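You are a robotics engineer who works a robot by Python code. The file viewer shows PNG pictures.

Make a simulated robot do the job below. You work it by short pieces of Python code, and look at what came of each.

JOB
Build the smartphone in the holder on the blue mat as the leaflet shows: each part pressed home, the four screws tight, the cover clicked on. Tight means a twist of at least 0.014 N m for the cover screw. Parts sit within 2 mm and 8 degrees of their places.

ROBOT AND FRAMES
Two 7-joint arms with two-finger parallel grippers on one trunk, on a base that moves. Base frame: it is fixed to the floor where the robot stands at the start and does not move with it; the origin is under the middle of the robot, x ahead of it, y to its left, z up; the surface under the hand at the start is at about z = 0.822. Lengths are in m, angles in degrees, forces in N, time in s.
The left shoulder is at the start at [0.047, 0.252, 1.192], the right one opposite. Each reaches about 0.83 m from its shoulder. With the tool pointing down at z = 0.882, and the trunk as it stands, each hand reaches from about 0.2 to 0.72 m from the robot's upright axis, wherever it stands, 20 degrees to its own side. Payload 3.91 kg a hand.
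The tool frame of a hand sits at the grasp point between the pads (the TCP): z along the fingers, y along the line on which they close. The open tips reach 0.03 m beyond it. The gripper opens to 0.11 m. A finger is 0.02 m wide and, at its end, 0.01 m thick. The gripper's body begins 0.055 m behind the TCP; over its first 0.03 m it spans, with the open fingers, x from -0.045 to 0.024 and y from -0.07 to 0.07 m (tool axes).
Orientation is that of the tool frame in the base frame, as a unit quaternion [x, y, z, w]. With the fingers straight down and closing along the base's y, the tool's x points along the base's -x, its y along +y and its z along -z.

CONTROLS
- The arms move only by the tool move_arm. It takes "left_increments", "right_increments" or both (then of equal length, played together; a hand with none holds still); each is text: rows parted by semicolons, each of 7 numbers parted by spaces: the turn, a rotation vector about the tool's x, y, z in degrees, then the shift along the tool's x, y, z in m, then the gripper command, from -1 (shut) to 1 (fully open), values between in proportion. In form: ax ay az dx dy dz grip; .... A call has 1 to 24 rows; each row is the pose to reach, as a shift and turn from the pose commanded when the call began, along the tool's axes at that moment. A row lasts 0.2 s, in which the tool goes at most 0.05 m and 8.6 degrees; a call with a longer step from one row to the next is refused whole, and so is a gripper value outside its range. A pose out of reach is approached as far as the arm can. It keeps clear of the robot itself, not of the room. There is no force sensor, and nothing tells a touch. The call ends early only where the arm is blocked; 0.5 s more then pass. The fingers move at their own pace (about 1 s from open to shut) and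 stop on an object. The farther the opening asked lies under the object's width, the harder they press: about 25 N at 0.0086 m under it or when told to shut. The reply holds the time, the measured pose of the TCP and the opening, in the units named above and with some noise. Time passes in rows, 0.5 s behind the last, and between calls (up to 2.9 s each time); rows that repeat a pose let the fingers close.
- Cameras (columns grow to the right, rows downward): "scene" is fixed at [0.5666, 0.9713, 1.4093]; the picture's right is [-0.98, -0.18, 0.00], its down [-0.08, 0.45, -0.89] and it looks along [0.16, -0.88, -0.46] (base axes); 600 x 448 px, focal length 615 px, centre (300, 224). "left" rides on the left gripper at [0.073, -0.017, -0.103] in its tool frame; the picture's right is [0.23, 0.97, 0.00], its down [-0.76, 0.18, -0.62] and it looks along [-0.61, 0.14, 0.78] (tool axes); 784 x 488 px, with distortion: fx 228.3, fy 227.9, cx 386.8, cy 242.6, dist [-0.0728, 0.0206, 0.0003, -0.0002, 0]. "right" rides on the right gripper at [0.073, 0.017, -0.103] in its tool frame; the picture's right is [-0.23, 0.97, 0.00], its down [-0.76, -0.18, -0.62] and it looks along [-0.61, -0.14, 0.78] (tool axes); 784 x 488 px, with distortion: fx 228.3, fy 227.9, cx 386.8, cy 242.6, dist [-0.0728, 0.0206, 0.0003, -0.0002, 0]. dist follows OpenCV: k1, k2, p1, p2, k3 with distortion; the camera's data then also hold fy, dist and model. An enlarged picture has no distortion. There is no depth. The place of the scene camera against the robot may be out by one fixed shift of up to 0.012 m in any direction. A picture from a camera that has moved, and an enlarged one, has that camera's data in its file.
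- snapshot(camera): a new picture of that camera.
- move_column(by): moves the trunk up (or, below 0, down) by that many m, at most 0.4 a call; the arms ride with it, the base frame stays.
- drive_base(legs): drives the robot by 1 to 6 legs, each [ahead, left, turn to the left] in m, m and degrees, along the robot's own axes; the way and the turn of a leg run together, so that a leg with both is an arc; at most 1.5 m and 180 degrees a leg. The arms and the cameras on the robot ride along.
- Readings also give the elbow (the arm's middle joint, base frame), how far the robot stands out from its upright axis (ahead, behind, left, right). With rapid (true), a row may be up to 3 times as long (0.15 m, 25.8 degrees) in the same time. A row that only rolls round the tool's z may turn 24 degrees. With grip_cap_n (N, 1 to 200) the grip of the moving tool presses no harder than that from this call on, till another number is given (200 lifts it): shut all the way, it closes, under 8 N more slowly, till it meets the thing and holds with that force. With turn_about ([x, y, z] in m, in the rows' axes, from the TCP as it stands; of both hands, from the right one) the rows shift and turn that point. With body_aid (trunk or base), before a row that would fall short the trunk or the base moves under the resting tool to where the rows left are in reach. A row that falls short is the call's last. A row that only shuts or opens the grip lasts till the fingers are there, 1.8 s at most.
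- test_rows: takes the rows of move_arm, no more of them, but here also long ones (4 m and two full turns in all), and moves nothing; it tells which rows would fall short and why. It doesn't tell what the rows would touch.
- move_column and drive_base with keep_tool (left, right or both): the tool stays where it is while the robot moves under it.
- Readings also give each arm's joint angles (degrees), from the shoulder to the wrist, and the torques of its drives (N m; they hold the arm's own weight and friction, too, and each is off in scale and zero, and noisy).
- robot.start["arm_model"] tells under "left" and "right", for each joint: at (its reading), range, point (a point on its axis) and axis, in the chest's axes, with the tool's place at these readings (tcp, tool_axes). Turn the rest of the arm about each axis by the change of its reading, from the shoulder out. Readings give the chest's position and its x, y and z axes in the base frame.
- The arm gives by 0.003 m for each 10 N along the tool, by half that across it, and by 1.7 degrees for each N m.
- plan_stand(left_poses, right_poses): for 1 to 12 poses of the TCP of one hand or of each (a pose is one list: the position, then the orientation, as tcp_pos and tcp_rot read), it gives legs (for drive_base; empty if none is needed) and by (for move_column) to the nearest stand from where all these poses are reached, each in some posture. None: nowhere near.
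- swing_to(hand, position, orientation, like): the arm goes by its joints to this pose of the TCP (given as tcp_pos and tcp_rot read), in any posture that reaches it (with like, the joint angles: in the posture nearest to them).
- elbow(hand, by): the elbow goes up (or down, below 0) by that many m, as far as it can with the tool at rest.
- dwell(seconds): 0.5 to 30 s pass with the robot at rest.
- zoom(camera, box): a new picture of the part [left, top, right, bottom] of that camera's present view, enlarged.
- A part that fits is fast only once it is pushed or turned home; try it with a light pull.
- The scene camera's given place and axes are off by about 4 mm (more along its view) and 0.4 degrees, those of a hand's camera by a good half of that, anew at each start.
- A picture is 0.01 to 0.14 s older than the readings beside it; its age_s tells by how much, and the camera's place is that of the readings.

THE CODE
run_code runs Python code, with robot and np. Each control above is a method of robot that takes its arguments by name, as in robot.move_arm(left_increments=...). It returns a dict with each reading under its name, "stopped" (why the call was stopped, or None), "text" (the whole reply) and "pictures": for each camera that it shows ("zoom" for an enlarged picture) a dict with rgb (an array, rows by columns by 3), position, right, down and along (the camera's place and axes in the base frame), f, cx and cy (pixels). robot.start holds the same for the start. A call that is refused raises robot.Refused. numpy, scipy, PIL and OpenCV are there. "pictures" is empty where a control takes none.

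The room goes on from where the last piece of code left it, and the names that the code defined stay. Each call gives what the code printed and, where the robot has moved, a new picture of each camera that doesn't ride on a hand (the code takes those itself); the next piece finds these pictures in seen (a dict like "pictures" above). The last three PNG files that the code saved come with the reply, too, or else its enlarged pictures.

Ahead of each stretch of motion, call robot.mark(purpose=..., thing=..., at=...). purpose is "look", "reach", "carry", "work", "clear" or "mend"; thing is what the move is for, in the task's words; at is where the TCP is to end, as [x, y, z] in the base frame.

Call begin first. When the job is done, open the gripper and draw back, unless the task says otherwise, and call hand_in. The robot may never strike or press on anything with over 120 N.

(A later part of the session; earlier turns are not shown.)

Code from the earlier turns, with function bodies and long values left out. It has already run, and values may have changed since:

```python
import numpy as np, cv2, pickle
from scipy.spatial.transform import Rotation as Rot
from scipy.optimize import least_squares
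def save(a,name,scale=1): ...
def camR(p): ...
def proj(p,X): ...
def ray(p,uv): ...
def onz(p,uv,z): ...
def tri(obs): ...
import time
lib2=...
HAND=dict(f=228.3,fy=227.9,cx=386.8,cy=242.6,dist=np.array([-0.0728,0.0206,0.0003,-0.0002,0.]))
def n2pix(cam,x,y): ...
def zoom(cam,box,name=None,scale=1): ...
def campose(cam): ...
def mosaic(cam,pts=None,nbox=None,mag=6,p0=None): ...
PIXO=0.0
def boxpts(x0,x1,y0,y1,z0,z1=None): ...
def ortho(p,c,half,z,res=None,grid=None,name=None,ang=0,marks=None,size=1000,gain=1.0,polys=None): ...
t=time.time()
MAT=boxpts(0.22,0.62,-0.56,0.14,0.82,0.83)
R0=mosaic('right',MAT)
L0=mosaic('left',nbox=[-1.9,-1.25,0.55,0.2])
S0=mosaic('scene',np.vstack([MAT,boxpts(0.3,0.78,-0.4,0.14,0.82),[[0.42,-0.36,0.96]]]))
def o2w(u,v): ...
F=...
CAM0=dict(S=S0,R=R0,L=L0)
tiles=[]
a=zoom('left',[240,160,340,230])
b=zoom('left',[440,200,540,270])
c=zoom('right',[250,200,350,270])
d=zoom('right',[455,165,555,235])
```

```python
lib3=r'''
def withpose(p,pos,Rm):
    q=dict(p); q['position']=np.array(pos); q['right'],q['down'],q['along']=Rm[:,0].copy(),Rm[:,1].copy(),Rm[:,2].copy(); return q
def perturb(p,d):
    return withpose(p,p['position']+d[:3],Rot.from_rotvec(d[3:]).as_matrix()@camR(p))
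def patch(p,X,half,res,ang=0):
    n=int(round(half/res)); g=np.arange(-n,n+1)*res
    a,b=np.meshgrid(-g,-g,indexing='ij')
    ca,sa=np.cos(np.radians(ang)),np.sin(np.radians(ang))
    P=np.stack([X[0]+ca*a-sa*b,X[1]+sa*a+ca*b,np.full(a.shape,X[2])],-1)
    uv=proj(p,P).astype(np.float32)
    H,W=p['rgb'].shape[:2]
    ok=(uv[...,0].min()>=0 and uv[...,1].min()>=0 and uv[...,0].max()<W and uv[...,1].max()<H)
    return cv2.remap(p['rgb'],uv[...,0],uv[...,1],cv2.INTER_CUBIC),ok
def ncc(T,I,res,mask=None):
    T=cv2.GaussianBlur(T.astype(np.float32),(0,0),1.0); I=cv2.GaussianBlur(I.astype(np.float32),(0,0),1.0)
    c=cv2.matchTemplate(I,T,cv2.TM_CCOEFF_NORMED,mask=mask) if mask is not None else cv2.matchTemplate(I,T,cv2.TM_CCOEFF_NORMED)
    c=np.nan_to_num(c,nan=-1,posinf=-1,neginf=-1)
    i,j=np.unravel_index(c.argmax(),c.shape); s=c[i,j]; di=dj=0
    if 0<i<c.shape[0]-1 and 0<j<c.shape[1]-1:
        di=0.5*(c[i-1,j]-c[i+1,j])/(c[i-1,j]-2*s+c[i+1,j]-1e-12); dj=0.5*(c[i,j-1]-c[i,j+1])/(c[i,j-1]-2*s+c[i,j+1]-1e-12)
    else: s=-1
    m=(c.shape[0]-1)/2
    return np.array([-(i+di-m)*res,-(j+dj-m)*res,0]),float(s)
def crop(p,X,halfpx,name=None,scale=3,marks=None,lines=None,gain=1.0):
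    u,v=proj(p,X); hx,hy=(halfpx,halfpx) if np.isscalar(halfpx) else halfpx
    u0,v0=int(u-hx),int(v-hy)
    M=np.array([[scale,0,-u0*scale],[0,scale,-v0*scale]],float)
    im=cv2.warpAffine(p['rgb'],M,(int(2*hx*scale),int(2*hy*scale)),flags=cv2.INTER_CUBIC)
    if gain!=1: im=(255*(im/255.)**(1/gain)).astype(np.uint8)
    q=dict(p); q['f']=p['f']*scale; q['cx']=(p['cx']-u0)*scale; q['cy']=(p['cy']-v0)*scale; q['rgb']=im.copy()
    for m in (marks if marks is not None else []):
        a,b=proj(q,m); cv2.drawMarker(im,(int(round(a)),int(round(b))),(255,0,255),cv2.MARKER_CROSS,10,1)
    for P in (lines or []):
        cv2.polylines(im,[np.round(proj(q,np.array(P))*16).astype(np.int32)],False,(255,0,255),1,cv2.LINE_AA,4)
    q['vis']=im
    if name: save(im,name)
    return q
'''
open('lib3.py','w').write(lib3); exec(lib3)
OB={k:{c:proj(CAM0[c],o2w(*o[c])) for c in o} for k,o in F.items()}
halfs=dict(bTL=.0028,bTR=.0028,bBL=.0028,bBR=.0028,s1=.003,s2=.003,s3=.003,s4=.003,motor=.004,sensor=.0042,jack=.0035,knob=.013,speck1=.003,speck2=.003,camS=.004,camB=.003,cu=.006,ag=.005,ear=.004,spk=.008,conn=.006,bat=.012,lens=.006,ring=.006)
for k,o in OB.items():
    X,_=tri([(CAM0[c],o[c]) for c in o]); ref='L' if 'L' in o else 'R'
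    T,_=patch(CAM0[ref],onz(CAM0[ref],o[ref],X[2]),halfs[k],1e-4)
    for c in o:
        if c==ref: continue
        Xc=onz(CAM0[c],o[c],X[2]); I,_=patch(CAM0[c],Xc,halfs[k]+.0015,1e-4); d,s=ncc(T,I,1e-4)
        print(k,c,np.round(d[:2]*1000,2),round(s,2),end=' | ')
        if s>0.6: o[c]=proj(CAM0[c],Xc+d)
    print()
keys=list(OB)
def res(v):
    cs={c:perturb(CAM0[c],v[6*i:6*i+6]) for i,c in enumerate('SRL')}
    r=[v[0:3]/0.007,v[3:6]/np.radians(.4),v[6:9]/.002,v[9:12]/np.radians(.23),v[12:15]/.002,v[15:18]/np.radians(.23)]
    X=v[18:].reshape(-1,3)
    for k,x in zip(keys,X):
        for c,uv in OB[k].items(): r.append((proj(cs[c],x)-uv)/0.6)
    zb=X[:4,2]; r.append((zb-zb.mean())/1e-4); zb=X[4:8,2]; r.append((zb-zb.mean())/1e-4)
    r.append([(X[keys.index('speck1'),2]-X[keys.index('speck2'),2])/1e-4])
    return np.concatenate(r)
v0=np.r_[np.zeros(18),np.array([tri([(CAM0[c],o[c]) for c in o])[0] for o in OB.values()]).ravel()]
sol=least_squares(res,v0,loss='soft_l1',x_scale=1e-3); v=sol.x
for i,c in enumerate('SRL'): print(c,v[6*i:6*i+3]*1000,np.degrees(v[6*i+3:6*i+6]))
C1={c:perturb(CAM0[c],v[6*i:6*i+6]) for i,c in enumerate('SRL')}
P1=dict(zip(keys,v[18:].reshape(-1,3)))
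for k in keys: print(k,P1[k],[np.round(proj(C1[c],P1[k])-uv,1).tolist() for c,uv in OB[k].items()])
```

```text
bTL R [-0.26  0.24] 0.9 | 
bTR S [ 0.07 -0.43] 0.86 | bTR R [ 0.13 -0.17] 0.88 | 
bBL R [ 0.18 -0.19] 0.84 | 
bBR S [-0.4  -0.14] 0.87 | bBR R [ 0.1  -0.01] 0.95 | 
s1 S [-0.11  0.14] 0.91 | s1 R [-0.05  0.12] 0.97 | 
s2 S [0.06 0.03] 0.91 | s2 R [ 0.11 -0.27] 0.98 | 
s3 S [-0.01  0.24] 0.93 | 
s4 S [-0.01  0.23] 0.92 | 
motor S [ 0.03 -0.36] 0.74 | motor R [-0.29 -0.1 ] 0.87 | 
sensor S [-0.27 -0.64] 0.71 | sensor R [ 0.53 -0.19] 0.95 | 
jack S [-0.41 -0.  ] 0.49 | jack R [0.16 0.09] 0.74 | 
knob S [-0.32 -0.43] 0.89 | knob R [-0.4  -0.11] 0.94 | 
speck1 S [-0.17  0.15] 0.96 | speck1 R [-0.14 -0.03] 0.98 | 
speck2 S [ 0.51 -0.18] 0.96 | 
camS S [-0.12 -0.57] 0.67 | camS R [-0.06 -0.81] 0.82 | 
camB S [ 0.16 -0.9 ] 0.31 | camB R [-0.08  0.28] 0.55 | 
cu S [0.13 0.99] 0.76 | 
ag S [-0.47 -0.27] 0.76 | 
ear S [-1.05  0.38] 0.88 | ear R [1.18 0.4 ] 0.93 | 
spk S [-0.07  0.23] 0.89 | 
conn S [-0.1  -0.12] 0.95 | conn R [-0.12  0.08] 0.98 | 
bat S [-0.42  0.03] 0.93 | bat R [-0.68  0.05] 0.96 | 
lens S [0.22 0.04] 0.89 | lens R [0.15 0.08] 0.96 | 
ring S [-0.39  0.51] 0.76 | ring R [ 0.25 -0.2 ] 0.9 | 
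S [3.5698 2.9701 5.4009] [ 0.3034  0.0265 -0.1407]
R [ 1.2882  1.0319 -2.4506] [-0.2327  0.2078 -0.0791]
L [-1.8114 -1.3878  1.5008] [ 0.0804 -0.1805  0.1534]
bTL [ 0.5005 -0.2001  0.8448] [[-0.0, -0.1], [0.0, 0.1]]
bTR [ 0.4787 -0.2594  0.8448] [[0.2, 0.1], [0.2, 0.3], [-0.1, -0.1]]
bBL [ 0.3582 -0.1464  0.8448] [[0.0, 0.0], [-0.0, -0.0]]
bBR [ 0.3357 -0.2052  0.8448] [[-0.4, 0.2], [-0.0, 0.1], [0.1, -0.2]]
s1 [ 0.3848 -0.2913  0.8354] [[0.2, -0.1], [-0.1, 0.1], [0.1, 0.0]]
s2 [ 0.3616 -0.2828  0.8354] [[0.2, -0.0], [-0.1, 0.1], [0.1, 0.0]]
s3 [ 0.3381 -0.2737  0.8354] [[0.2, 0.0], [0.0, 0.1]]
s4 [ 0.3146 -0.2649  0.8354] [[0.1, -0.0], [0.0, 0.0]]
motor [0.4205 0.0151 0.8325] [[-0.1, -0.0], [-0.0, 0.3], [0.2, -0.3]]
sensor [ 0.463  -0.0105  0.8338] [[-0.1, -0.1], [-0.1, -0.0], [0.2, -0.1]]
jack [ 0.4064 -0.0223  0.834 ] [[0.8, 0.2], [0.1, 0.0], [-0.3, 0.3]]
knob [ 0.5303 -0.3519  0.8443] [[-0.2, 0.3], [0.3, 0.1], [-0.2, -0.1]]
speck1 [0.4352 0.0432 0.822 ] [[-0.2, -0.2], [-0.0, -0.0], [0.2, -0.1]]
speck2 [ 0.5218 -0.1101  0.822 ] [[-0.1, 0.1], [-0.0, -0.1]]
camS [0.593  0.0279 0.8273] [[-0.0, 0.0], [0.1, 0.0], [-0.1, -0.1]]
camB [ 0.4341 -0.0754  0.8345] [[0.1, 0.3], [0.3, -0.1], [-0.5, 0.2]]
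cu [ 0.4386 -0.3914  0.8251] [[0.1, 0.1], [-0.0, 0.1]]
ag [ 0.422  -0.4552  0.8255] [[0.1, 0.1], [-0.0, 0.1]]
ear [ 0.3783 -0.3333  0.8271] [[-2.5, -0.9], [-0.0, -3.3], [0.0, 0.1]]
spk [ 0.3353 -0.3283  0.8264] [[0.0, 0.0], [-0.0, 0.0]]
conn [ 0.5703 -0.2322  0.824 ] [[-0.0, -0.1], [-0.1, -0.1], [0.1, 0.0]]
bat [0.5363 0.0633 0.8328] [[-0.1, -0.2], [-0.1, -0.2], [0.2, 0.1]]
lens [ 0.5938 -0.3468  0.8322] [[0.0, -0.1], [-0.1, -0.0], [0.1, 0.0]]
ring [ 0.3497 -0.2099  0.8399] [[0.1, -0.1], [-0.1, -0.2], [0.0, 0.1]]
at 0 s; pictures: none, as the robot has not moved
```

```python
B=np.array([P1[k] for k in('bTL','bTR','bBL','bBR')]); PC=B.mean(0)
d=(B[0]+B[1]-B[2]-B[3]); d2=(B[0]+B[2]-B[1]-B[3]); PA=np.degrees(np.arctan2(d[1],d[0])); print(PC,PA,np.degrees(np.arctan2(d2[1],d2[0]))-90,np.linalg.norm(d)/2,np.linalg.norm(d2)/2)
def ph(a,b,z):
    "phone coordinates in mm (a up, b left), z in mm over the mat"
    c,s=np.cos(np.radians(PA)),np.sin(np.radians(PA))
    return np.array([PC[0]+(c*a-s*b)/1000,PC[1]+(s*a+c*b)/1000,0.822+z/1000])
def toph(X):
    c,s=np.cos(np.radians(PA)),np.sin(np.radians(PA)); dx,dy=X[0]-PC[0],X[1]-PC[1]
    return np.array([c*dx+s*dy,-s*dx+c*dy,X[2]-0.822])*1000
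def zscan(X,half,pa,pb,zs,res=1e-4):
    out=[]
    for z in zs:
        Y=np.array([X[0],X[1],z]); A,_=patch(pa,Y,half,res); Bq,_=patch(pb,Y,half,res)
        A=A.astype(float).mean(2); Bq=Bq.astype(float).mean(2); A-=A.mean(); Bq-=Bq.mean()
        out.append((A*Bq).sum()/np.sqrt((A*A).sum()*(Bq*Bq).sum()))
    i=int(np.argmax(out)); return round((zs[i]-0.822)*1000,2),round(out[i],2)
zs=np.arange(0.834,0.848,0.0001)
for ab in [(67,-7),(66,5),(-50,-23),(35,-10),(-50,22)]:
    print(ab,zscan(ph(*ab,0),0.005,C1['L'],C1['R'],zs),zscan(ph(*ab,0),0.005,C1['L'],C1['S'],zs))
a=ortho(C1['L'],ph(58,0,0),(0.03,0.045),0.822+0.0175,grid=0.005,size=1200,ang=PA,gain=1.4)
b=ortho(C1['R'],ph(58,0,0),(0.03,0.045),0.822+0.0175,grid=0.005,size=1200,ang=PA,gain=1.4)
save(np.vstack([a,b]),'a.png')
crop(C1['S'],ph(60,0,20),(110,70),'b.png',scale=6,gain=1.6)
crop(C1['S'],ph(-65,0,20),(110,70),'c.png',scale=6,gain=1.6);
```

```text
[ 0.4183 -0.2028  0.8448] -20.710177558738085 -20.527434921299857 0.15247348545287398 0.06305222299080729
(67, -7) (np.float64(17.8), np.float64(0.91)) (np.float64(17.9), np.float64(0.87))
(66, 5) (np.float64(17.8), np.float64(0.92)) (np.float64(15.2), np.float64(0.85))
(-50, -23) (np.float64(18.0), np.float64(0.94)) (np.float64(17.9), np.float64(0.72))
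(35, -10) (np.float64(26.0), np.float64(0.97)) (np.float64(17.3), np.float64(0.94))
(-50, 22) (np.float64(12.0), np.float64(0.97)) (np.float64(18.6), np.float64(0.62))
at 0 s; pictures: a.png, b.png, c.png
```

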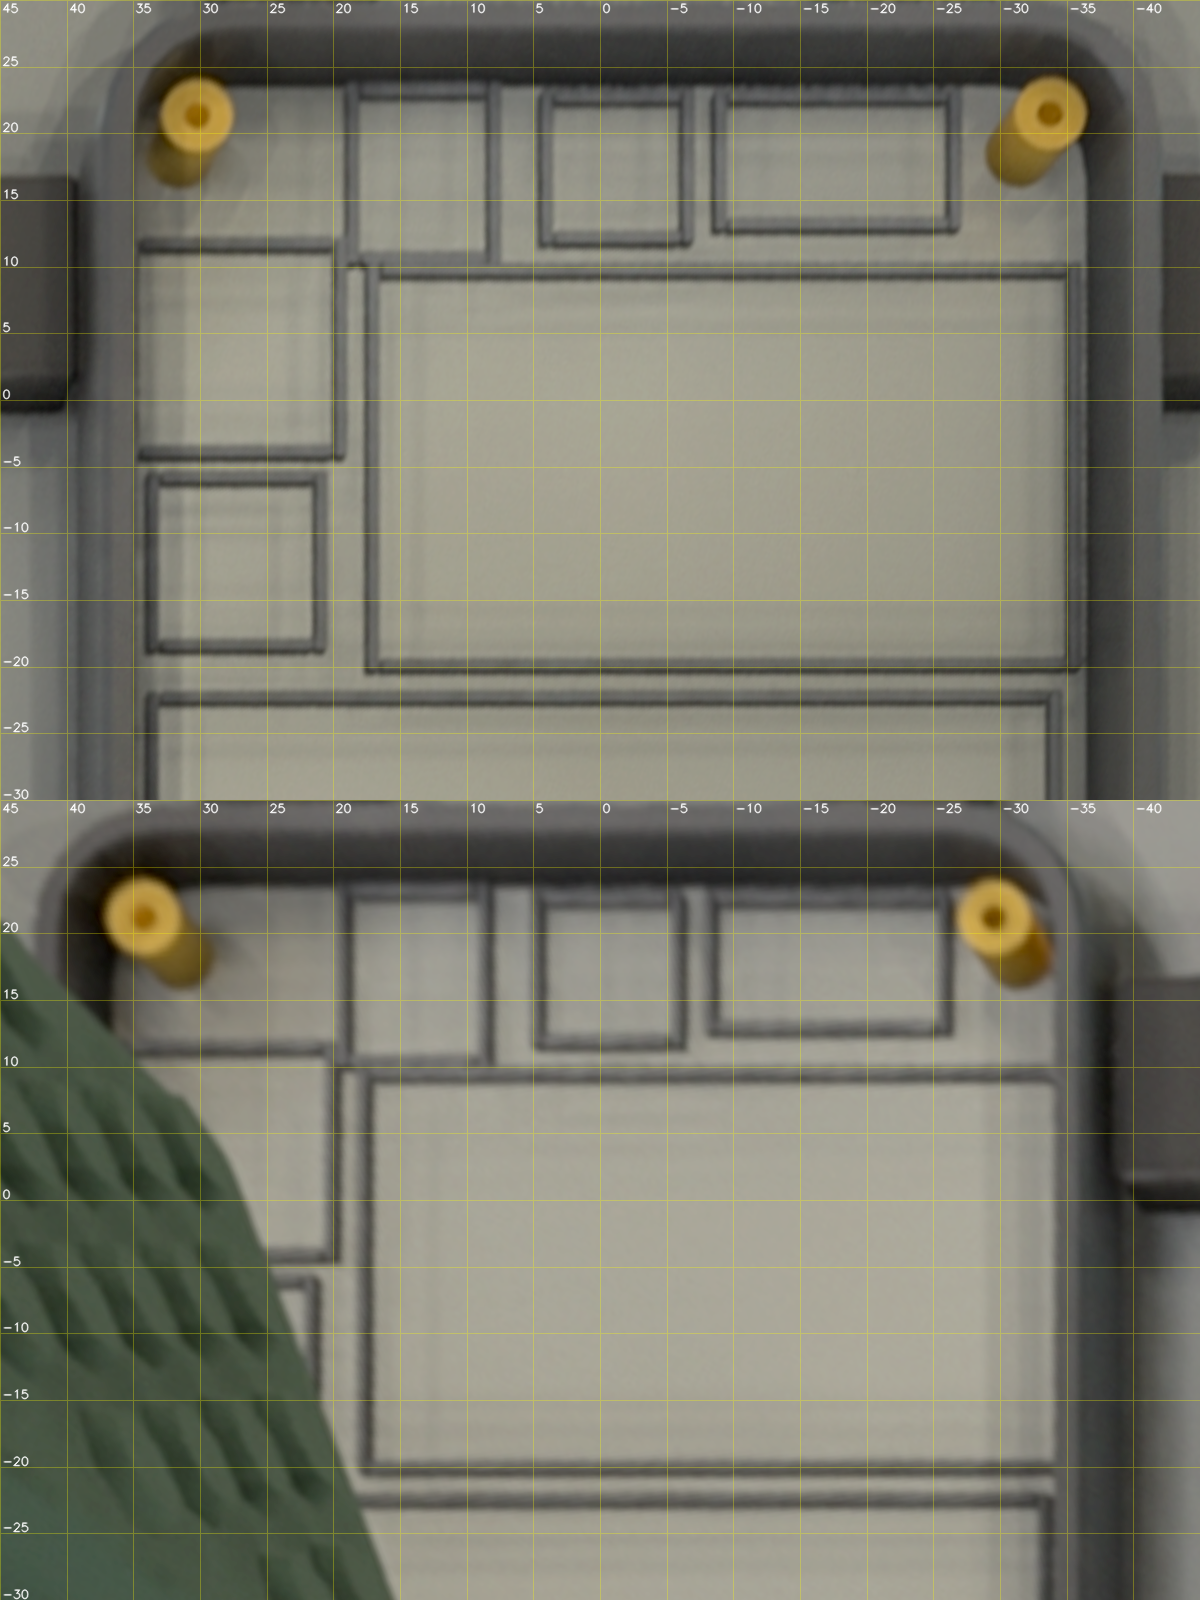

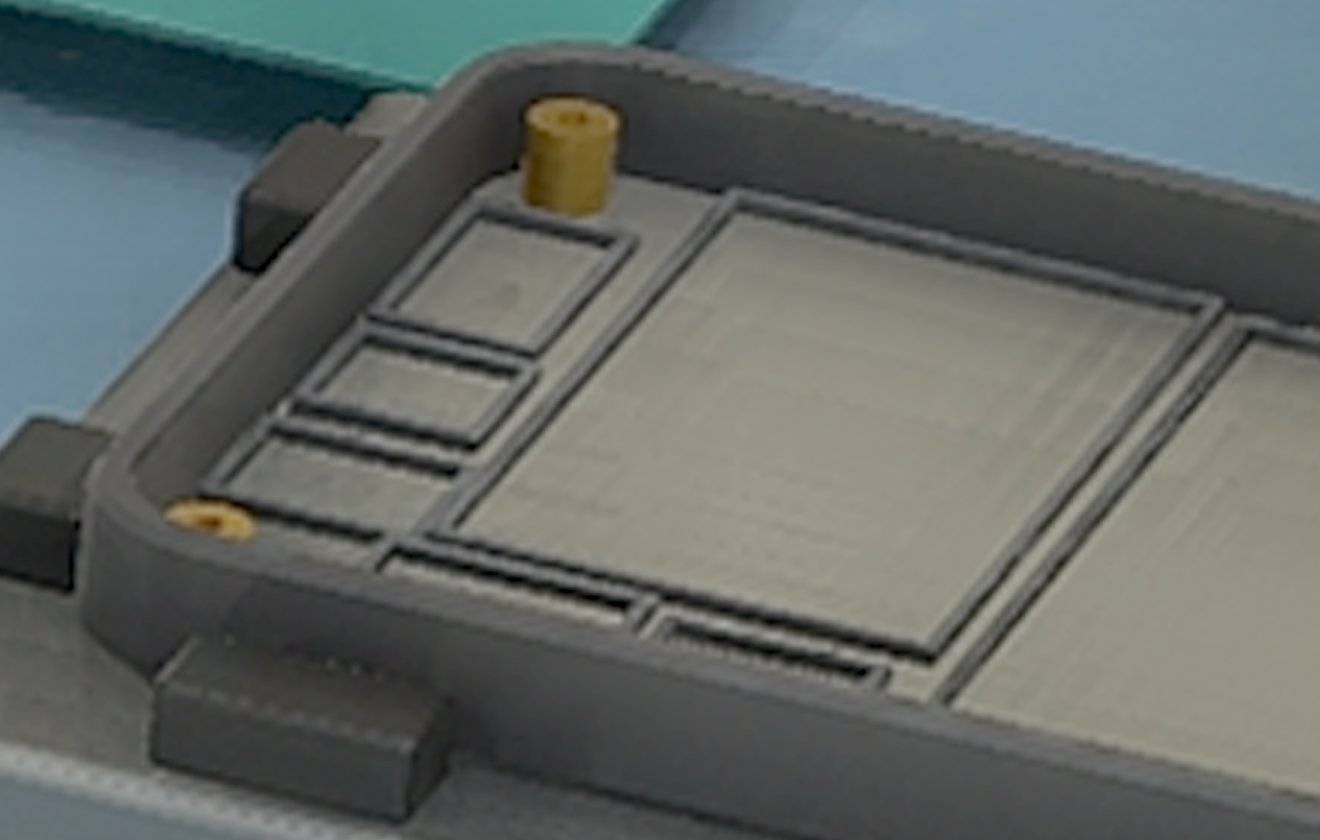

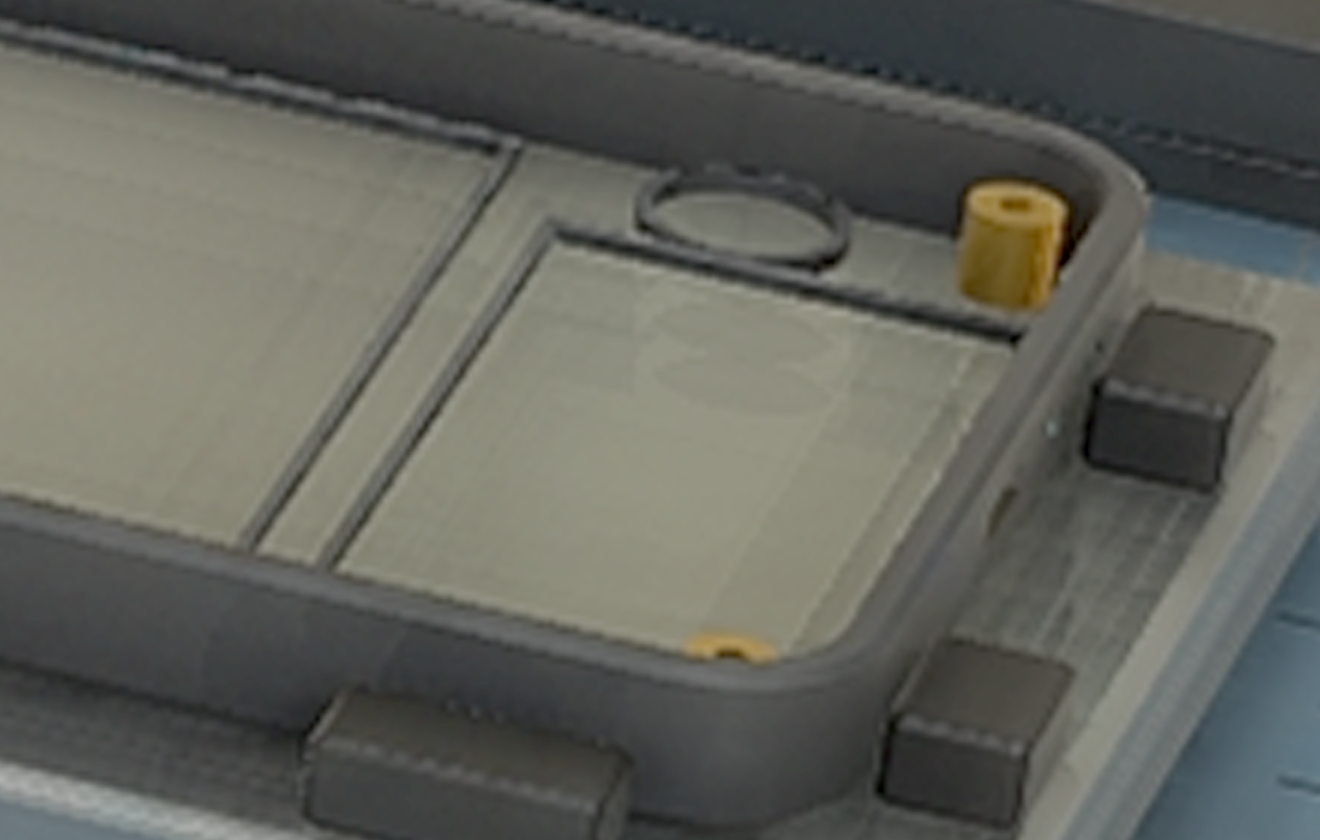

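```python
PA=-20.68
q=crop(C1['S'],ph(60,0,20),(110,70),None,scale=6)
def zat(q,uv,a=None,b=None):
    # intersect ray with the vertical plane a=const or b=const of the phone
    o=toph(q['position']); d=toph(q['position']+ray(q,uv))-o
    t=(a-o[0])/d[0] if a is not None else (b-o[1])/d[1]
    return o+t*d
print('boss top',zat(q,(573,117),b=-31.5),'boss foot front',zat(q,(566,215),b=-31.5+2.75))
for b in (-35.5,-36,-36.5): print(b,'wall foot',zat(q,(680,183),b=b),'rim inner',zat(q,(800,104),b=b),'rim outer',zat(q,(800,84),b=b-2))
for b in (35.5,36,36.5): print(b,'near rim inner',zat(q,(700,645),b=b))
tiles=[]
P1['ear']=np.array([0.3783,-0.3333,0.826])
for k in ['jack','sensor','ear','motor','camS','camB','cu','ag','spk']:
    row=[]
    for c in 'LR':
        row.append(ortho(C1[c],P1[k],0.012,P1[k][2],grid=0.002,size=360,ang=1e-6 if k not in() else PA,gain=1.2))
    row.append(crop(C1['S'],P1[k]-[0,0,.002],36,scale=5,gain=1.4)['vis'])
    t_=np.hstack(row); cv2.putText(t_,k,(30,30),0,0.7,(255,255,0),1); tiles.append(t_)
save(np.vstack(tiles[:3]),'a.png');save(np.vstack(tiles[3:6]),'b.png');save(np.vstack(tiles[6:]),'c.png')
```

```text
boss top [ 76.5618 -31.5     22.804 ] boss foot front [ 75.4757 -28.75    17.7023]
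-35.5 wall foot [ 70.7895 -35.5     18.1917] rim inner [ 64.147  -35.5     25.0435] rim outer [ 64.862  -37.5     25.3762]
-36 wall foot [ 70.9341 -36.      17.9504] rim inner [ 64.2889 -36.      24.8051] rim outer [ 65.0039 -38.      25.1383]
-36.5 wall foot [ 71.0788 -36.5     17.7091] rim inner [ 64.4307 -36.5     24.5666] rim outer [ 65.1459 -38.5     24.9004]
35.5 near rim inner [45.9165 35.5    24.3928]
36 near rim inner [45.7738 36.     24.6467]
36.5 near rim inner [45.6311 36.5    24.9005]
at 0 s; pictures: a.png, b.png, c.png
```

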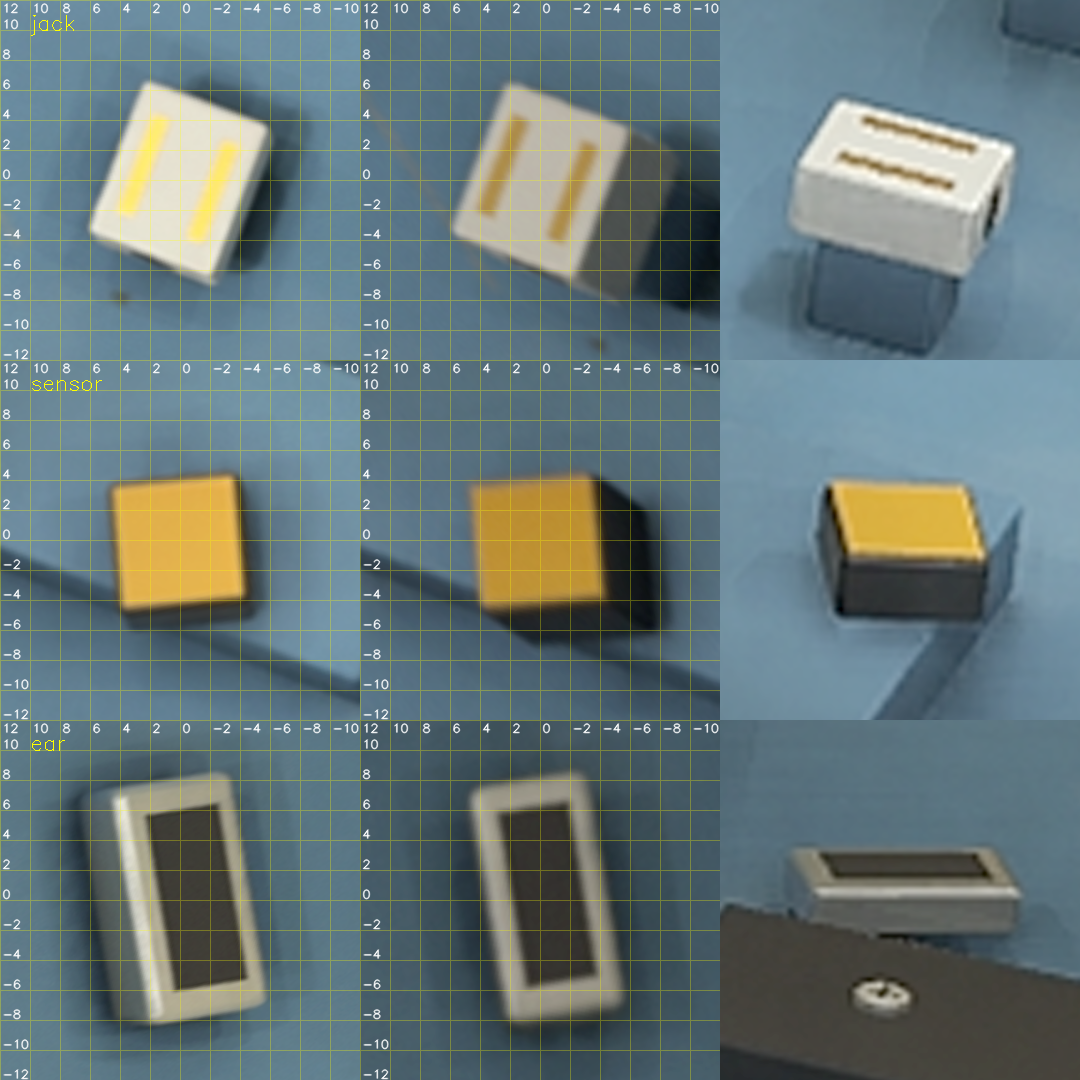

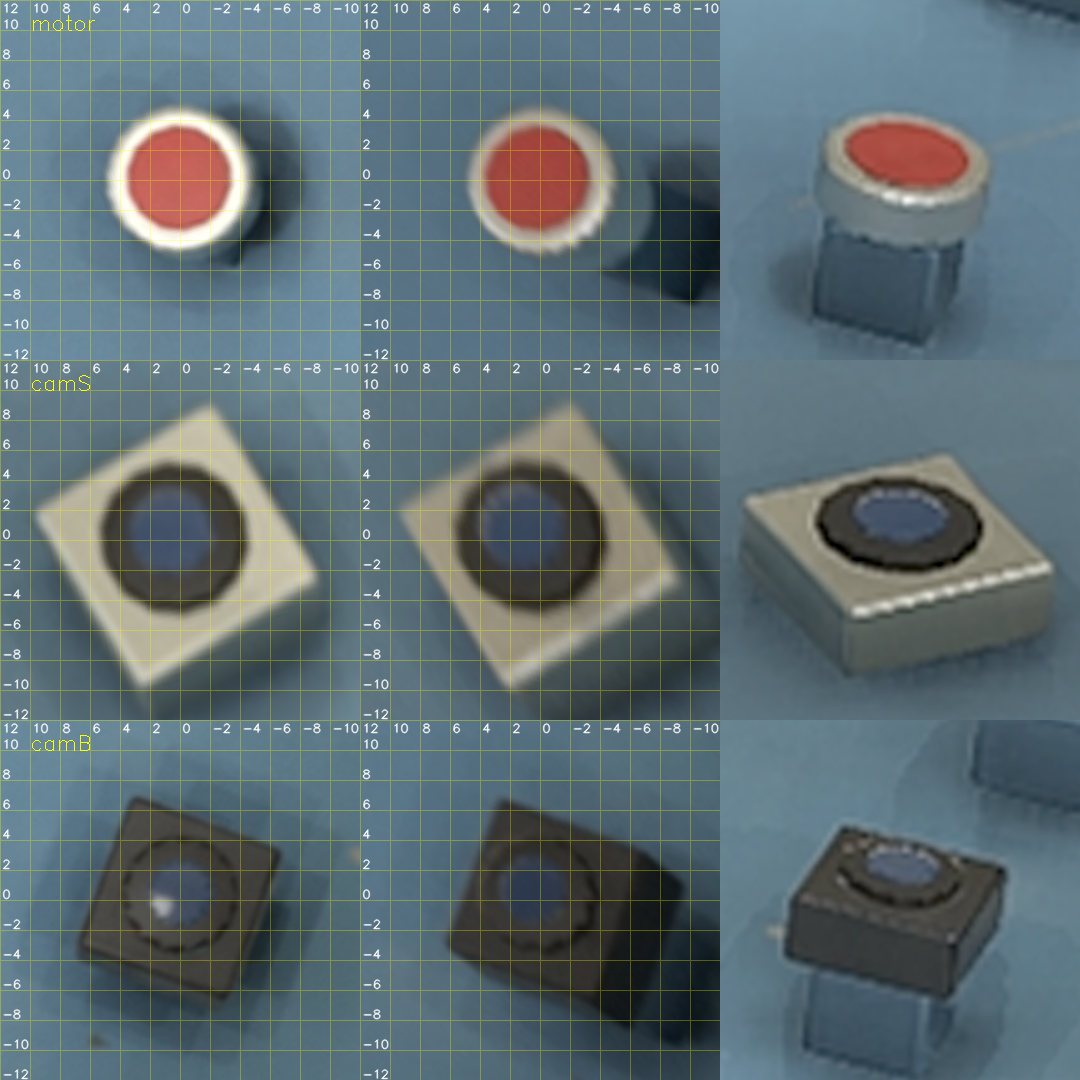

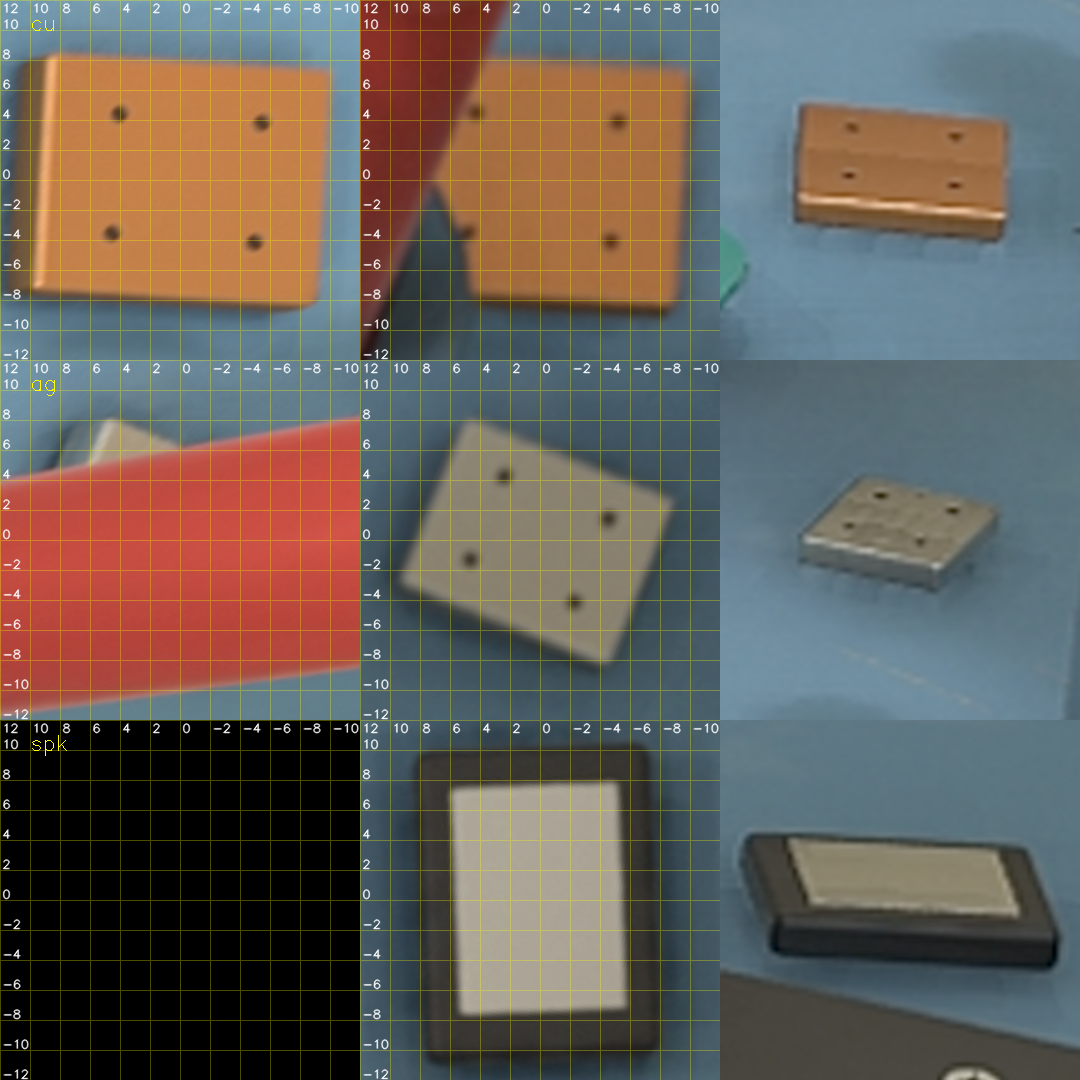

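```python
def Rdown(yaw): return Rot.from_euler('z',yaw,degrees=True).as_matrix()@np.diag([-1.,1,-1])
st=robot.start
TC0={}
for h,c in (('left',L0),('right',R0)):
    Rt=Rot.from_quat(st[h+'_tcp_rot']).as_matrix(); t=np.array(st[h+'_tcp_pos'])
    print(h,Rt.T@(c['position']-t),(Rt.T@camR(c)).T)
FM={}
for h in ('left','right'):
    Rt=Rot.from_quat(st[h+'_tcp_rot']).as_matrix(); t=np.array(st[h+'_tcp_pos'])
    ims=[]
    for s in (-1,1):
        pts=np.array([[x,s*y,z] for x in(-.014,.014) for y in(.051,.069) for z in(.018,.034)])@Rt.T+t
        m=mosaic(h,pts); FM[h,s]=m
        W=lambda x,y,z: Rt@np.array([x,s*y,z])+t
        q=crop(m,W(0,.058,.027),(110,110),scale=3.5,lines=[[W(.01,.055,.02),W(.01,.055,.03),W(-.01,.055,.03),W(-.01,.055,.02)],[W(.01,.055,.03),W(.01,.065,.03),W(.01,.065,.02)]],gain=1.5)
        FM[h,s,'c']=q; ims.append(q['vis'])
    save(np.hstack(ims),h+'.png')
def q_of(yaw): return Rot.from_matrix(Rdown(yaw)).as_quat().tolist()
Lp=[[0.463,-0.01,0.862]+q_of(5),[0.593,0.028,0.855]+q_of(32),[0.645,-0.065,0.86]+q_of(-21),[0.61,-0.18,0.86]+q_of(-21),[0.49,-0.23,0.872]+q_of(-21),[0.35,-0.21,0.872]+q_of(-21),[0.645,-0.065,0.92]+q_of(-21)]
Rp=[[0.378,-0.333,0.853]+q_of(-81),[0.625,-0.28,0.852]+q_of(-21),[0.422,-0.455,0.853]+q_of(-21),[0.53,-0.35,0.87]+q_of(-21),[0.405,-0.362,1.03]+q_of(-21),[0.5,-0.2,0.97]+q_of(-21),[0.315,-0.265,0.96]+q_of(-21)]
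print(robot.plan_stand(left_poses=Lp,right_poses=Rp)['text'])
```

```text
left [ 0.0731 -0.0163 -0.1033] [[ 0.2294  0.9733  0.0018]
 [-0.7606  0.1804 -0.6237]
 [-0.6073  0.1417  0.7817]]
right [ 0.0718  0.0165 -0.1037] [[-0.2267  0.974  -0.0012]
 [-0.7624 -0.1782 -0.6221]
 [-0.6062 -0.1401  0.7829]]
legs: None
by: None
at 0 s; pictures: scene, left.png, right.png
```

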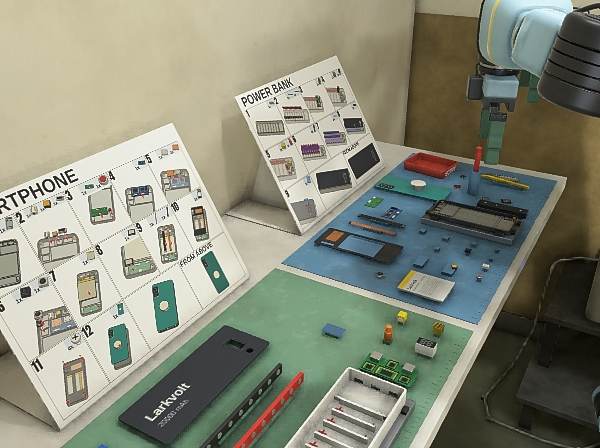

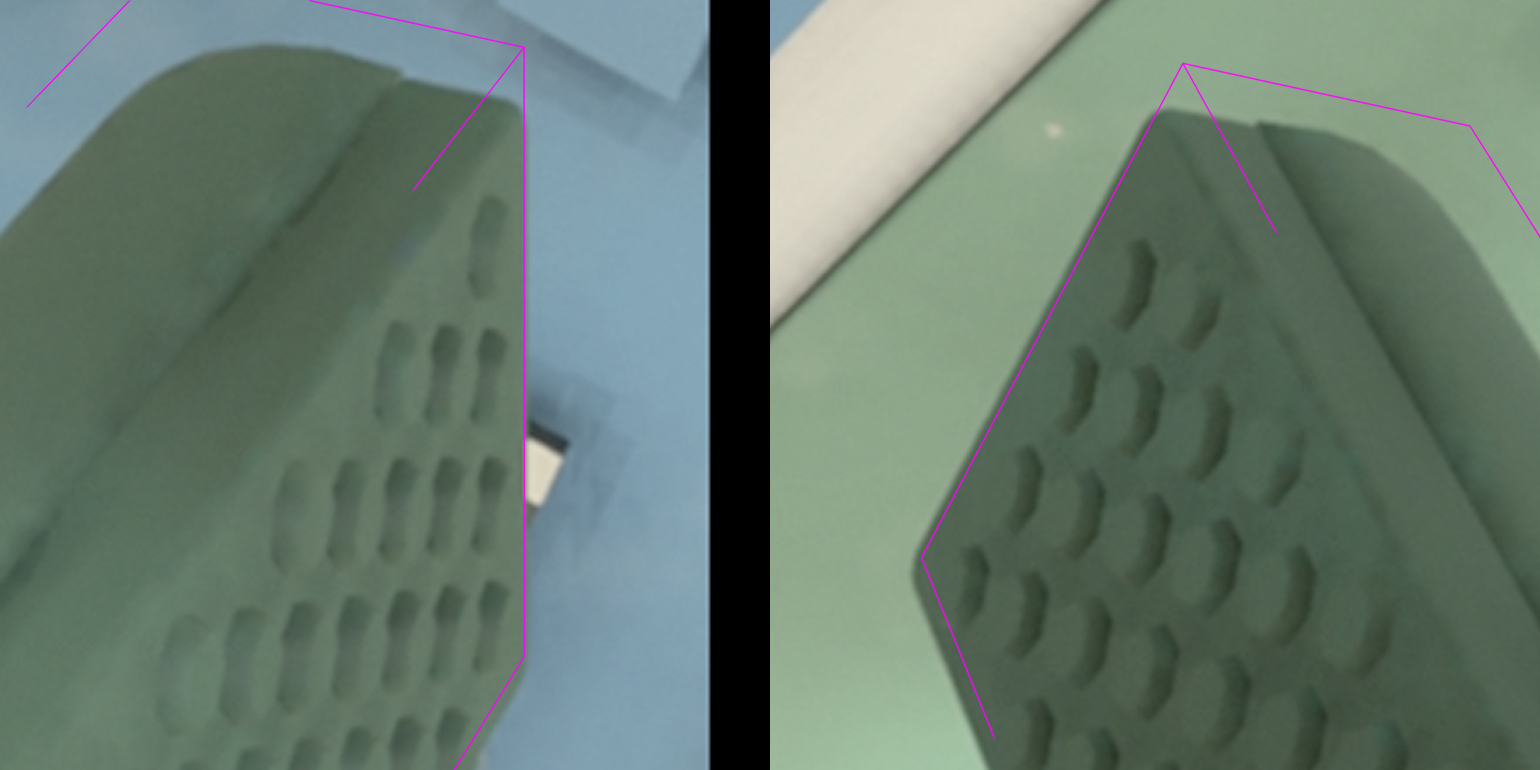

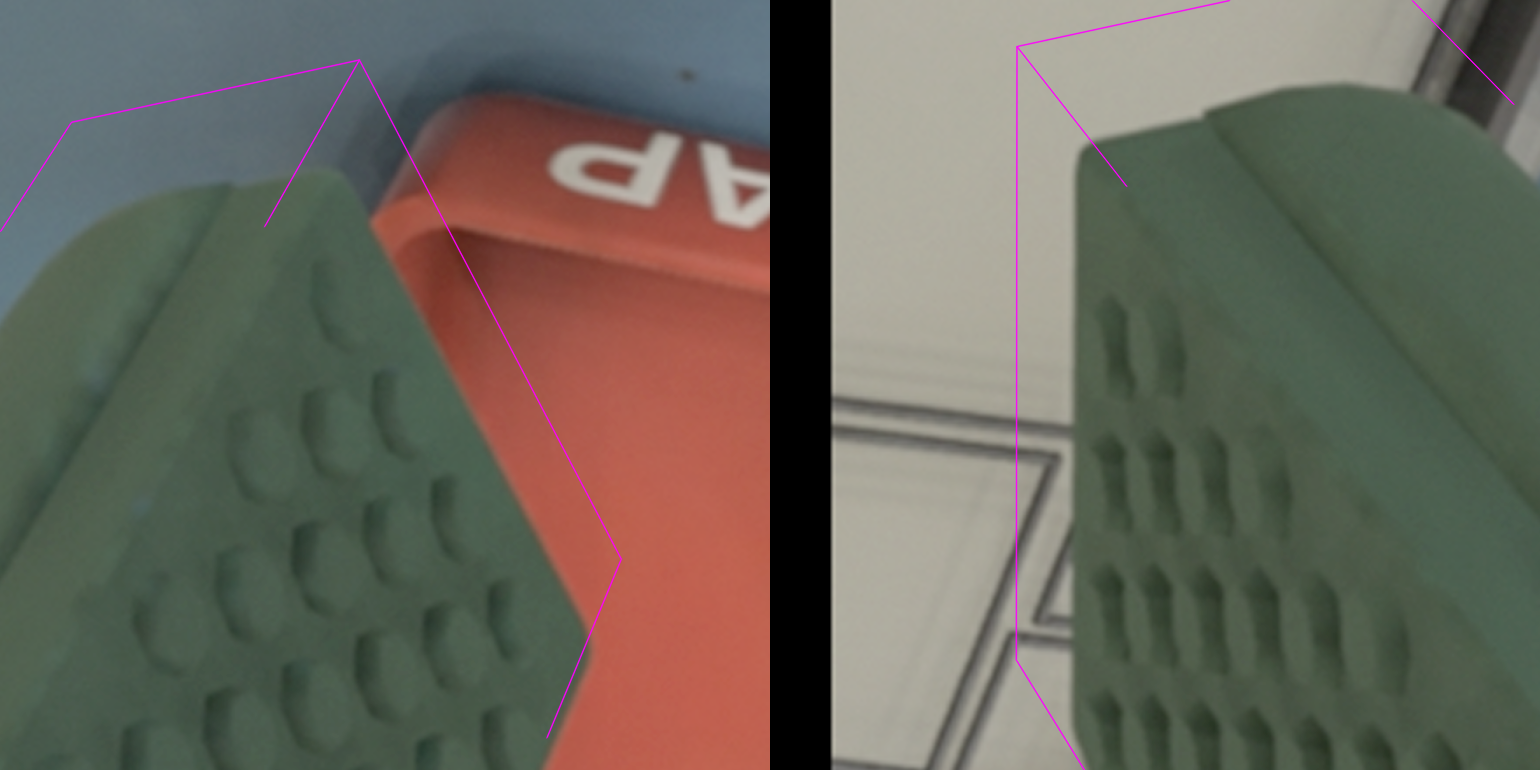

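```python
CMD={'left':[np.array([0.4306,-0.0367,1.0777]),Rdown(0)],'right':[np.array([0.3285,-0.3221,1.1005]),Rdown(0)]}
def rowto(h,pos,Rm,g,base=None):
    p0,R0_=base or CMD[h]
    rv=Rot.from_matrix(R0_.T@Rm).as_rotvec(degrees=True); d=R0_.T@(np.asarray(pos)-p0)
    return '%.4f %.4f %.4f %.6f %.6f %.6f %.4f'%(*rv,*d,g)
def test(h,poses):
    r=robot.test_rows(**{h+'_increments':'; '.join(rowto(h,p,Rm,0) for p,Rm in poses)}); return r['text']
for P in Lp: print('L',P[:3],test('left',[(P[:3],Rot.from_quat(P[3:]).as_matrix())]))
for P in Rp: print('R',P[:3],test('right',[(P[:3],Rot.from_quat(P[3:]).as_matrix())]))
for P in Lp: print('R',P[:3],test('right',[(P[:3],Rot.from_quat(P[3:]).as_matrix())]))
```

```text
L [0.463, -0.01, 0.862] every row is in reach
L [0.593, 0.028, 0.855] every row is in reach
L [0.645, -0.065, 0.86] left hand would fall short: row 1 (row 1: the arm would meet the robot's body; short by 0.073 m and 5.0 degrees; no clear posture reaches the last pose from here; it does with the base 0.1 m ahead and 0.0 to the left and the trunk moved by -0.15; with body_aid the robot looks for a place from which the rows are in reach)
L [0.61, -0.18, 0.86] left hand would fall short: row 1 (row 1: the arm would meet the robot's body; short by 0.132 m and 9.0 degrees; no clear posture reaches the last pose from here; it does with the base 0.071 m ahead and -0.071 to the left and the trunk moved by -0.15; with body_aid the robot looks for a place from which the rows are in reach)
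L [0.49, -0.23, 0.872] left hand would fall short: row 1 (row 1: the arm would meet the robot's body; short by 0.108 m and 8.0 degrees; no clear posture reaches the last pose from here; it does with the base 0.071 m ahead and -0.071 to the left; it does with the tool turned by [-27.0, -12.0, 0.0] degrees about the base axes; with body_aid the robot looks for a place from which the rows are in reach)
L [0.35, -0.21, 0.872] left hand would fall short: row 1 (row 1: the arm would meet the robot's body; short by 0.057 m and 5.0 degrees; no clear posture reaches the last pose from here; it does with the base -0.071 m ahead and -0.071 to the left; it does with the tool turned by [-14.0, 5.0, 0.0] degrees about the base axes; with body_aid the robot looks for a place from which the rows are in reach)
L [0.645, -0.065, 0.92] left hand would fall short: row 1 (row 1: the arm would meet the robot's body; short by 0.058 m and 5.0 degrees; no clear posture reaches the last pose from here; it does with the base 0.1 m ahead and 0.0 to the left; it does with the tool turned by [-11.0, -28.0, 0.0] degrees about the base axes; with body_aid the robot looks for a place from which the rows are in reach)
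R [0.378, -0.333, 0.853] every row is in reach
R [0.625, -0.28, 0.852] right hand would fall short: row 1 (row 1: joint 1, 2 at its end (1 is at the shoulder); short by 0.043 m and 2.0 degrees; another posture of the arm reaches the last pose; with body_aid the robot looks for a place from which the rows are in reach)
R [0.422, -0.455, 0.853] every row is in reach
R [0.53, -0.35, 0.87] every row is in reach
R [0.405, -0.362, 1.03] every row is in reach
R [0.5, -0.2, 0.97] every row is in reach
R [0.315, -0.265, 0.96] every row is in reach
R [0.463, -0.01, 0.862] right hand would fall short: row 1 (row 1: the arm would meet the other arm; short by 0.182 m and 3.0 degrees; the last pose is in reach with the trunk moved by 0.05 m; with body_aid the robot looks for a place from which the rows are in reach)
R [0.593, 0.028, 0.855] right hand would fall short: row 1 (row 1: joint 1, 2 at its end (1 is at the shoulder); short by 0.233 m and 15.0 degrees; the last pose is in reach with the trunk moved by -0.25 m; with body_aid the robot looks for a place from which the rows are in reach)
R [0.645, -0.065, 0.86] right hand would fall short: row 1 (row 1: joint 1, 2 at its end (1 is at the shoulder); short by 0.186 m and 8.0 degrees; the last pose is in reach with the trunk moved by -0.15 m; with body_aid the robot looks for a place from which the rows are in reach)
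R [0.61, -0.18, 0.86] right hand would fall short: row 1 (row 1: joint 1, 2 at its end (1 is at the shoulder); short by 0.082 m and 5.0 degrees; another posture of the arm reaches the last pose; with body_aid the robot looks for a place from which the rows are in reach)
R [0.49, -0.23, 0.872] every row is in reach
R [0.35, -0.21, 0.872] every row is in reach
R [0.645, -0.065, 0.92] right hand would fall short: row 1 (row 1: joint 1, 2 at its end (1 is at the shoulder); short by 0.171 m and 8.0 degrees; another posture of the arm reaches the last pose; with body_aid the robot looks for a place from which the rows are in reach)
at 0 s; pictures: scene
```

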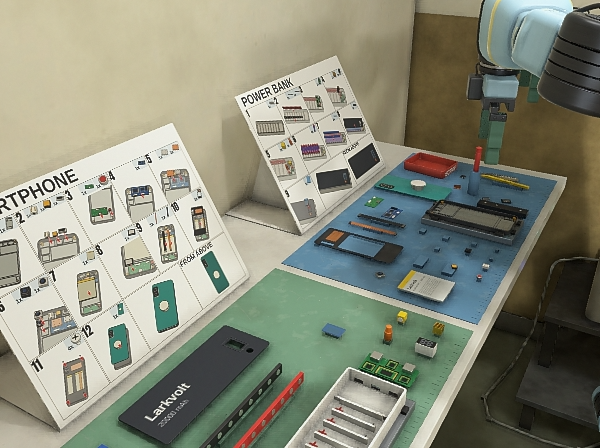

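```python
pr=campose('right'); pl=campose('left')
a=ortho(pr,(0.2,-0.1),(0.6,0.9),0.0,grid=0.1,size=1400,gain=1.6)
b=ortho(pl,(0.2,-0.1),(0.6,0.9),0.0,grid=0.1,size=1400,gain=1.6)
save(a,'a.png'); save(b,'b.png')
zoom('scene',[380,200,600,448],'c.png',1.5)
allp=Lp[:5]+Rp[:3]+Rp[4:]+[[0.42,0.015,0.86]+q_of(-21)]
print(len(allp))
print(robot.plan_stand(right_poses=allp[:12])['text'])
print(robot.plan_stand(right_poses=Rp)['text'])
print(robot.plan_stand(left_poses=Lp)['text'])
print(robot.plan_stand(right_poses=Lp)['text'])
```

```text
12
legs: [[0.0, 0.0, 15.0]]
by: -0.3
legs: []
by: -0.2
legs: [[0.15, -0.15, 0.0]]
by: 0.0
legs: [[0.15, 0.225, 0.0]]
by: 0.0
at 0 s; pictures: scene, a.png, b.png, c.png
```

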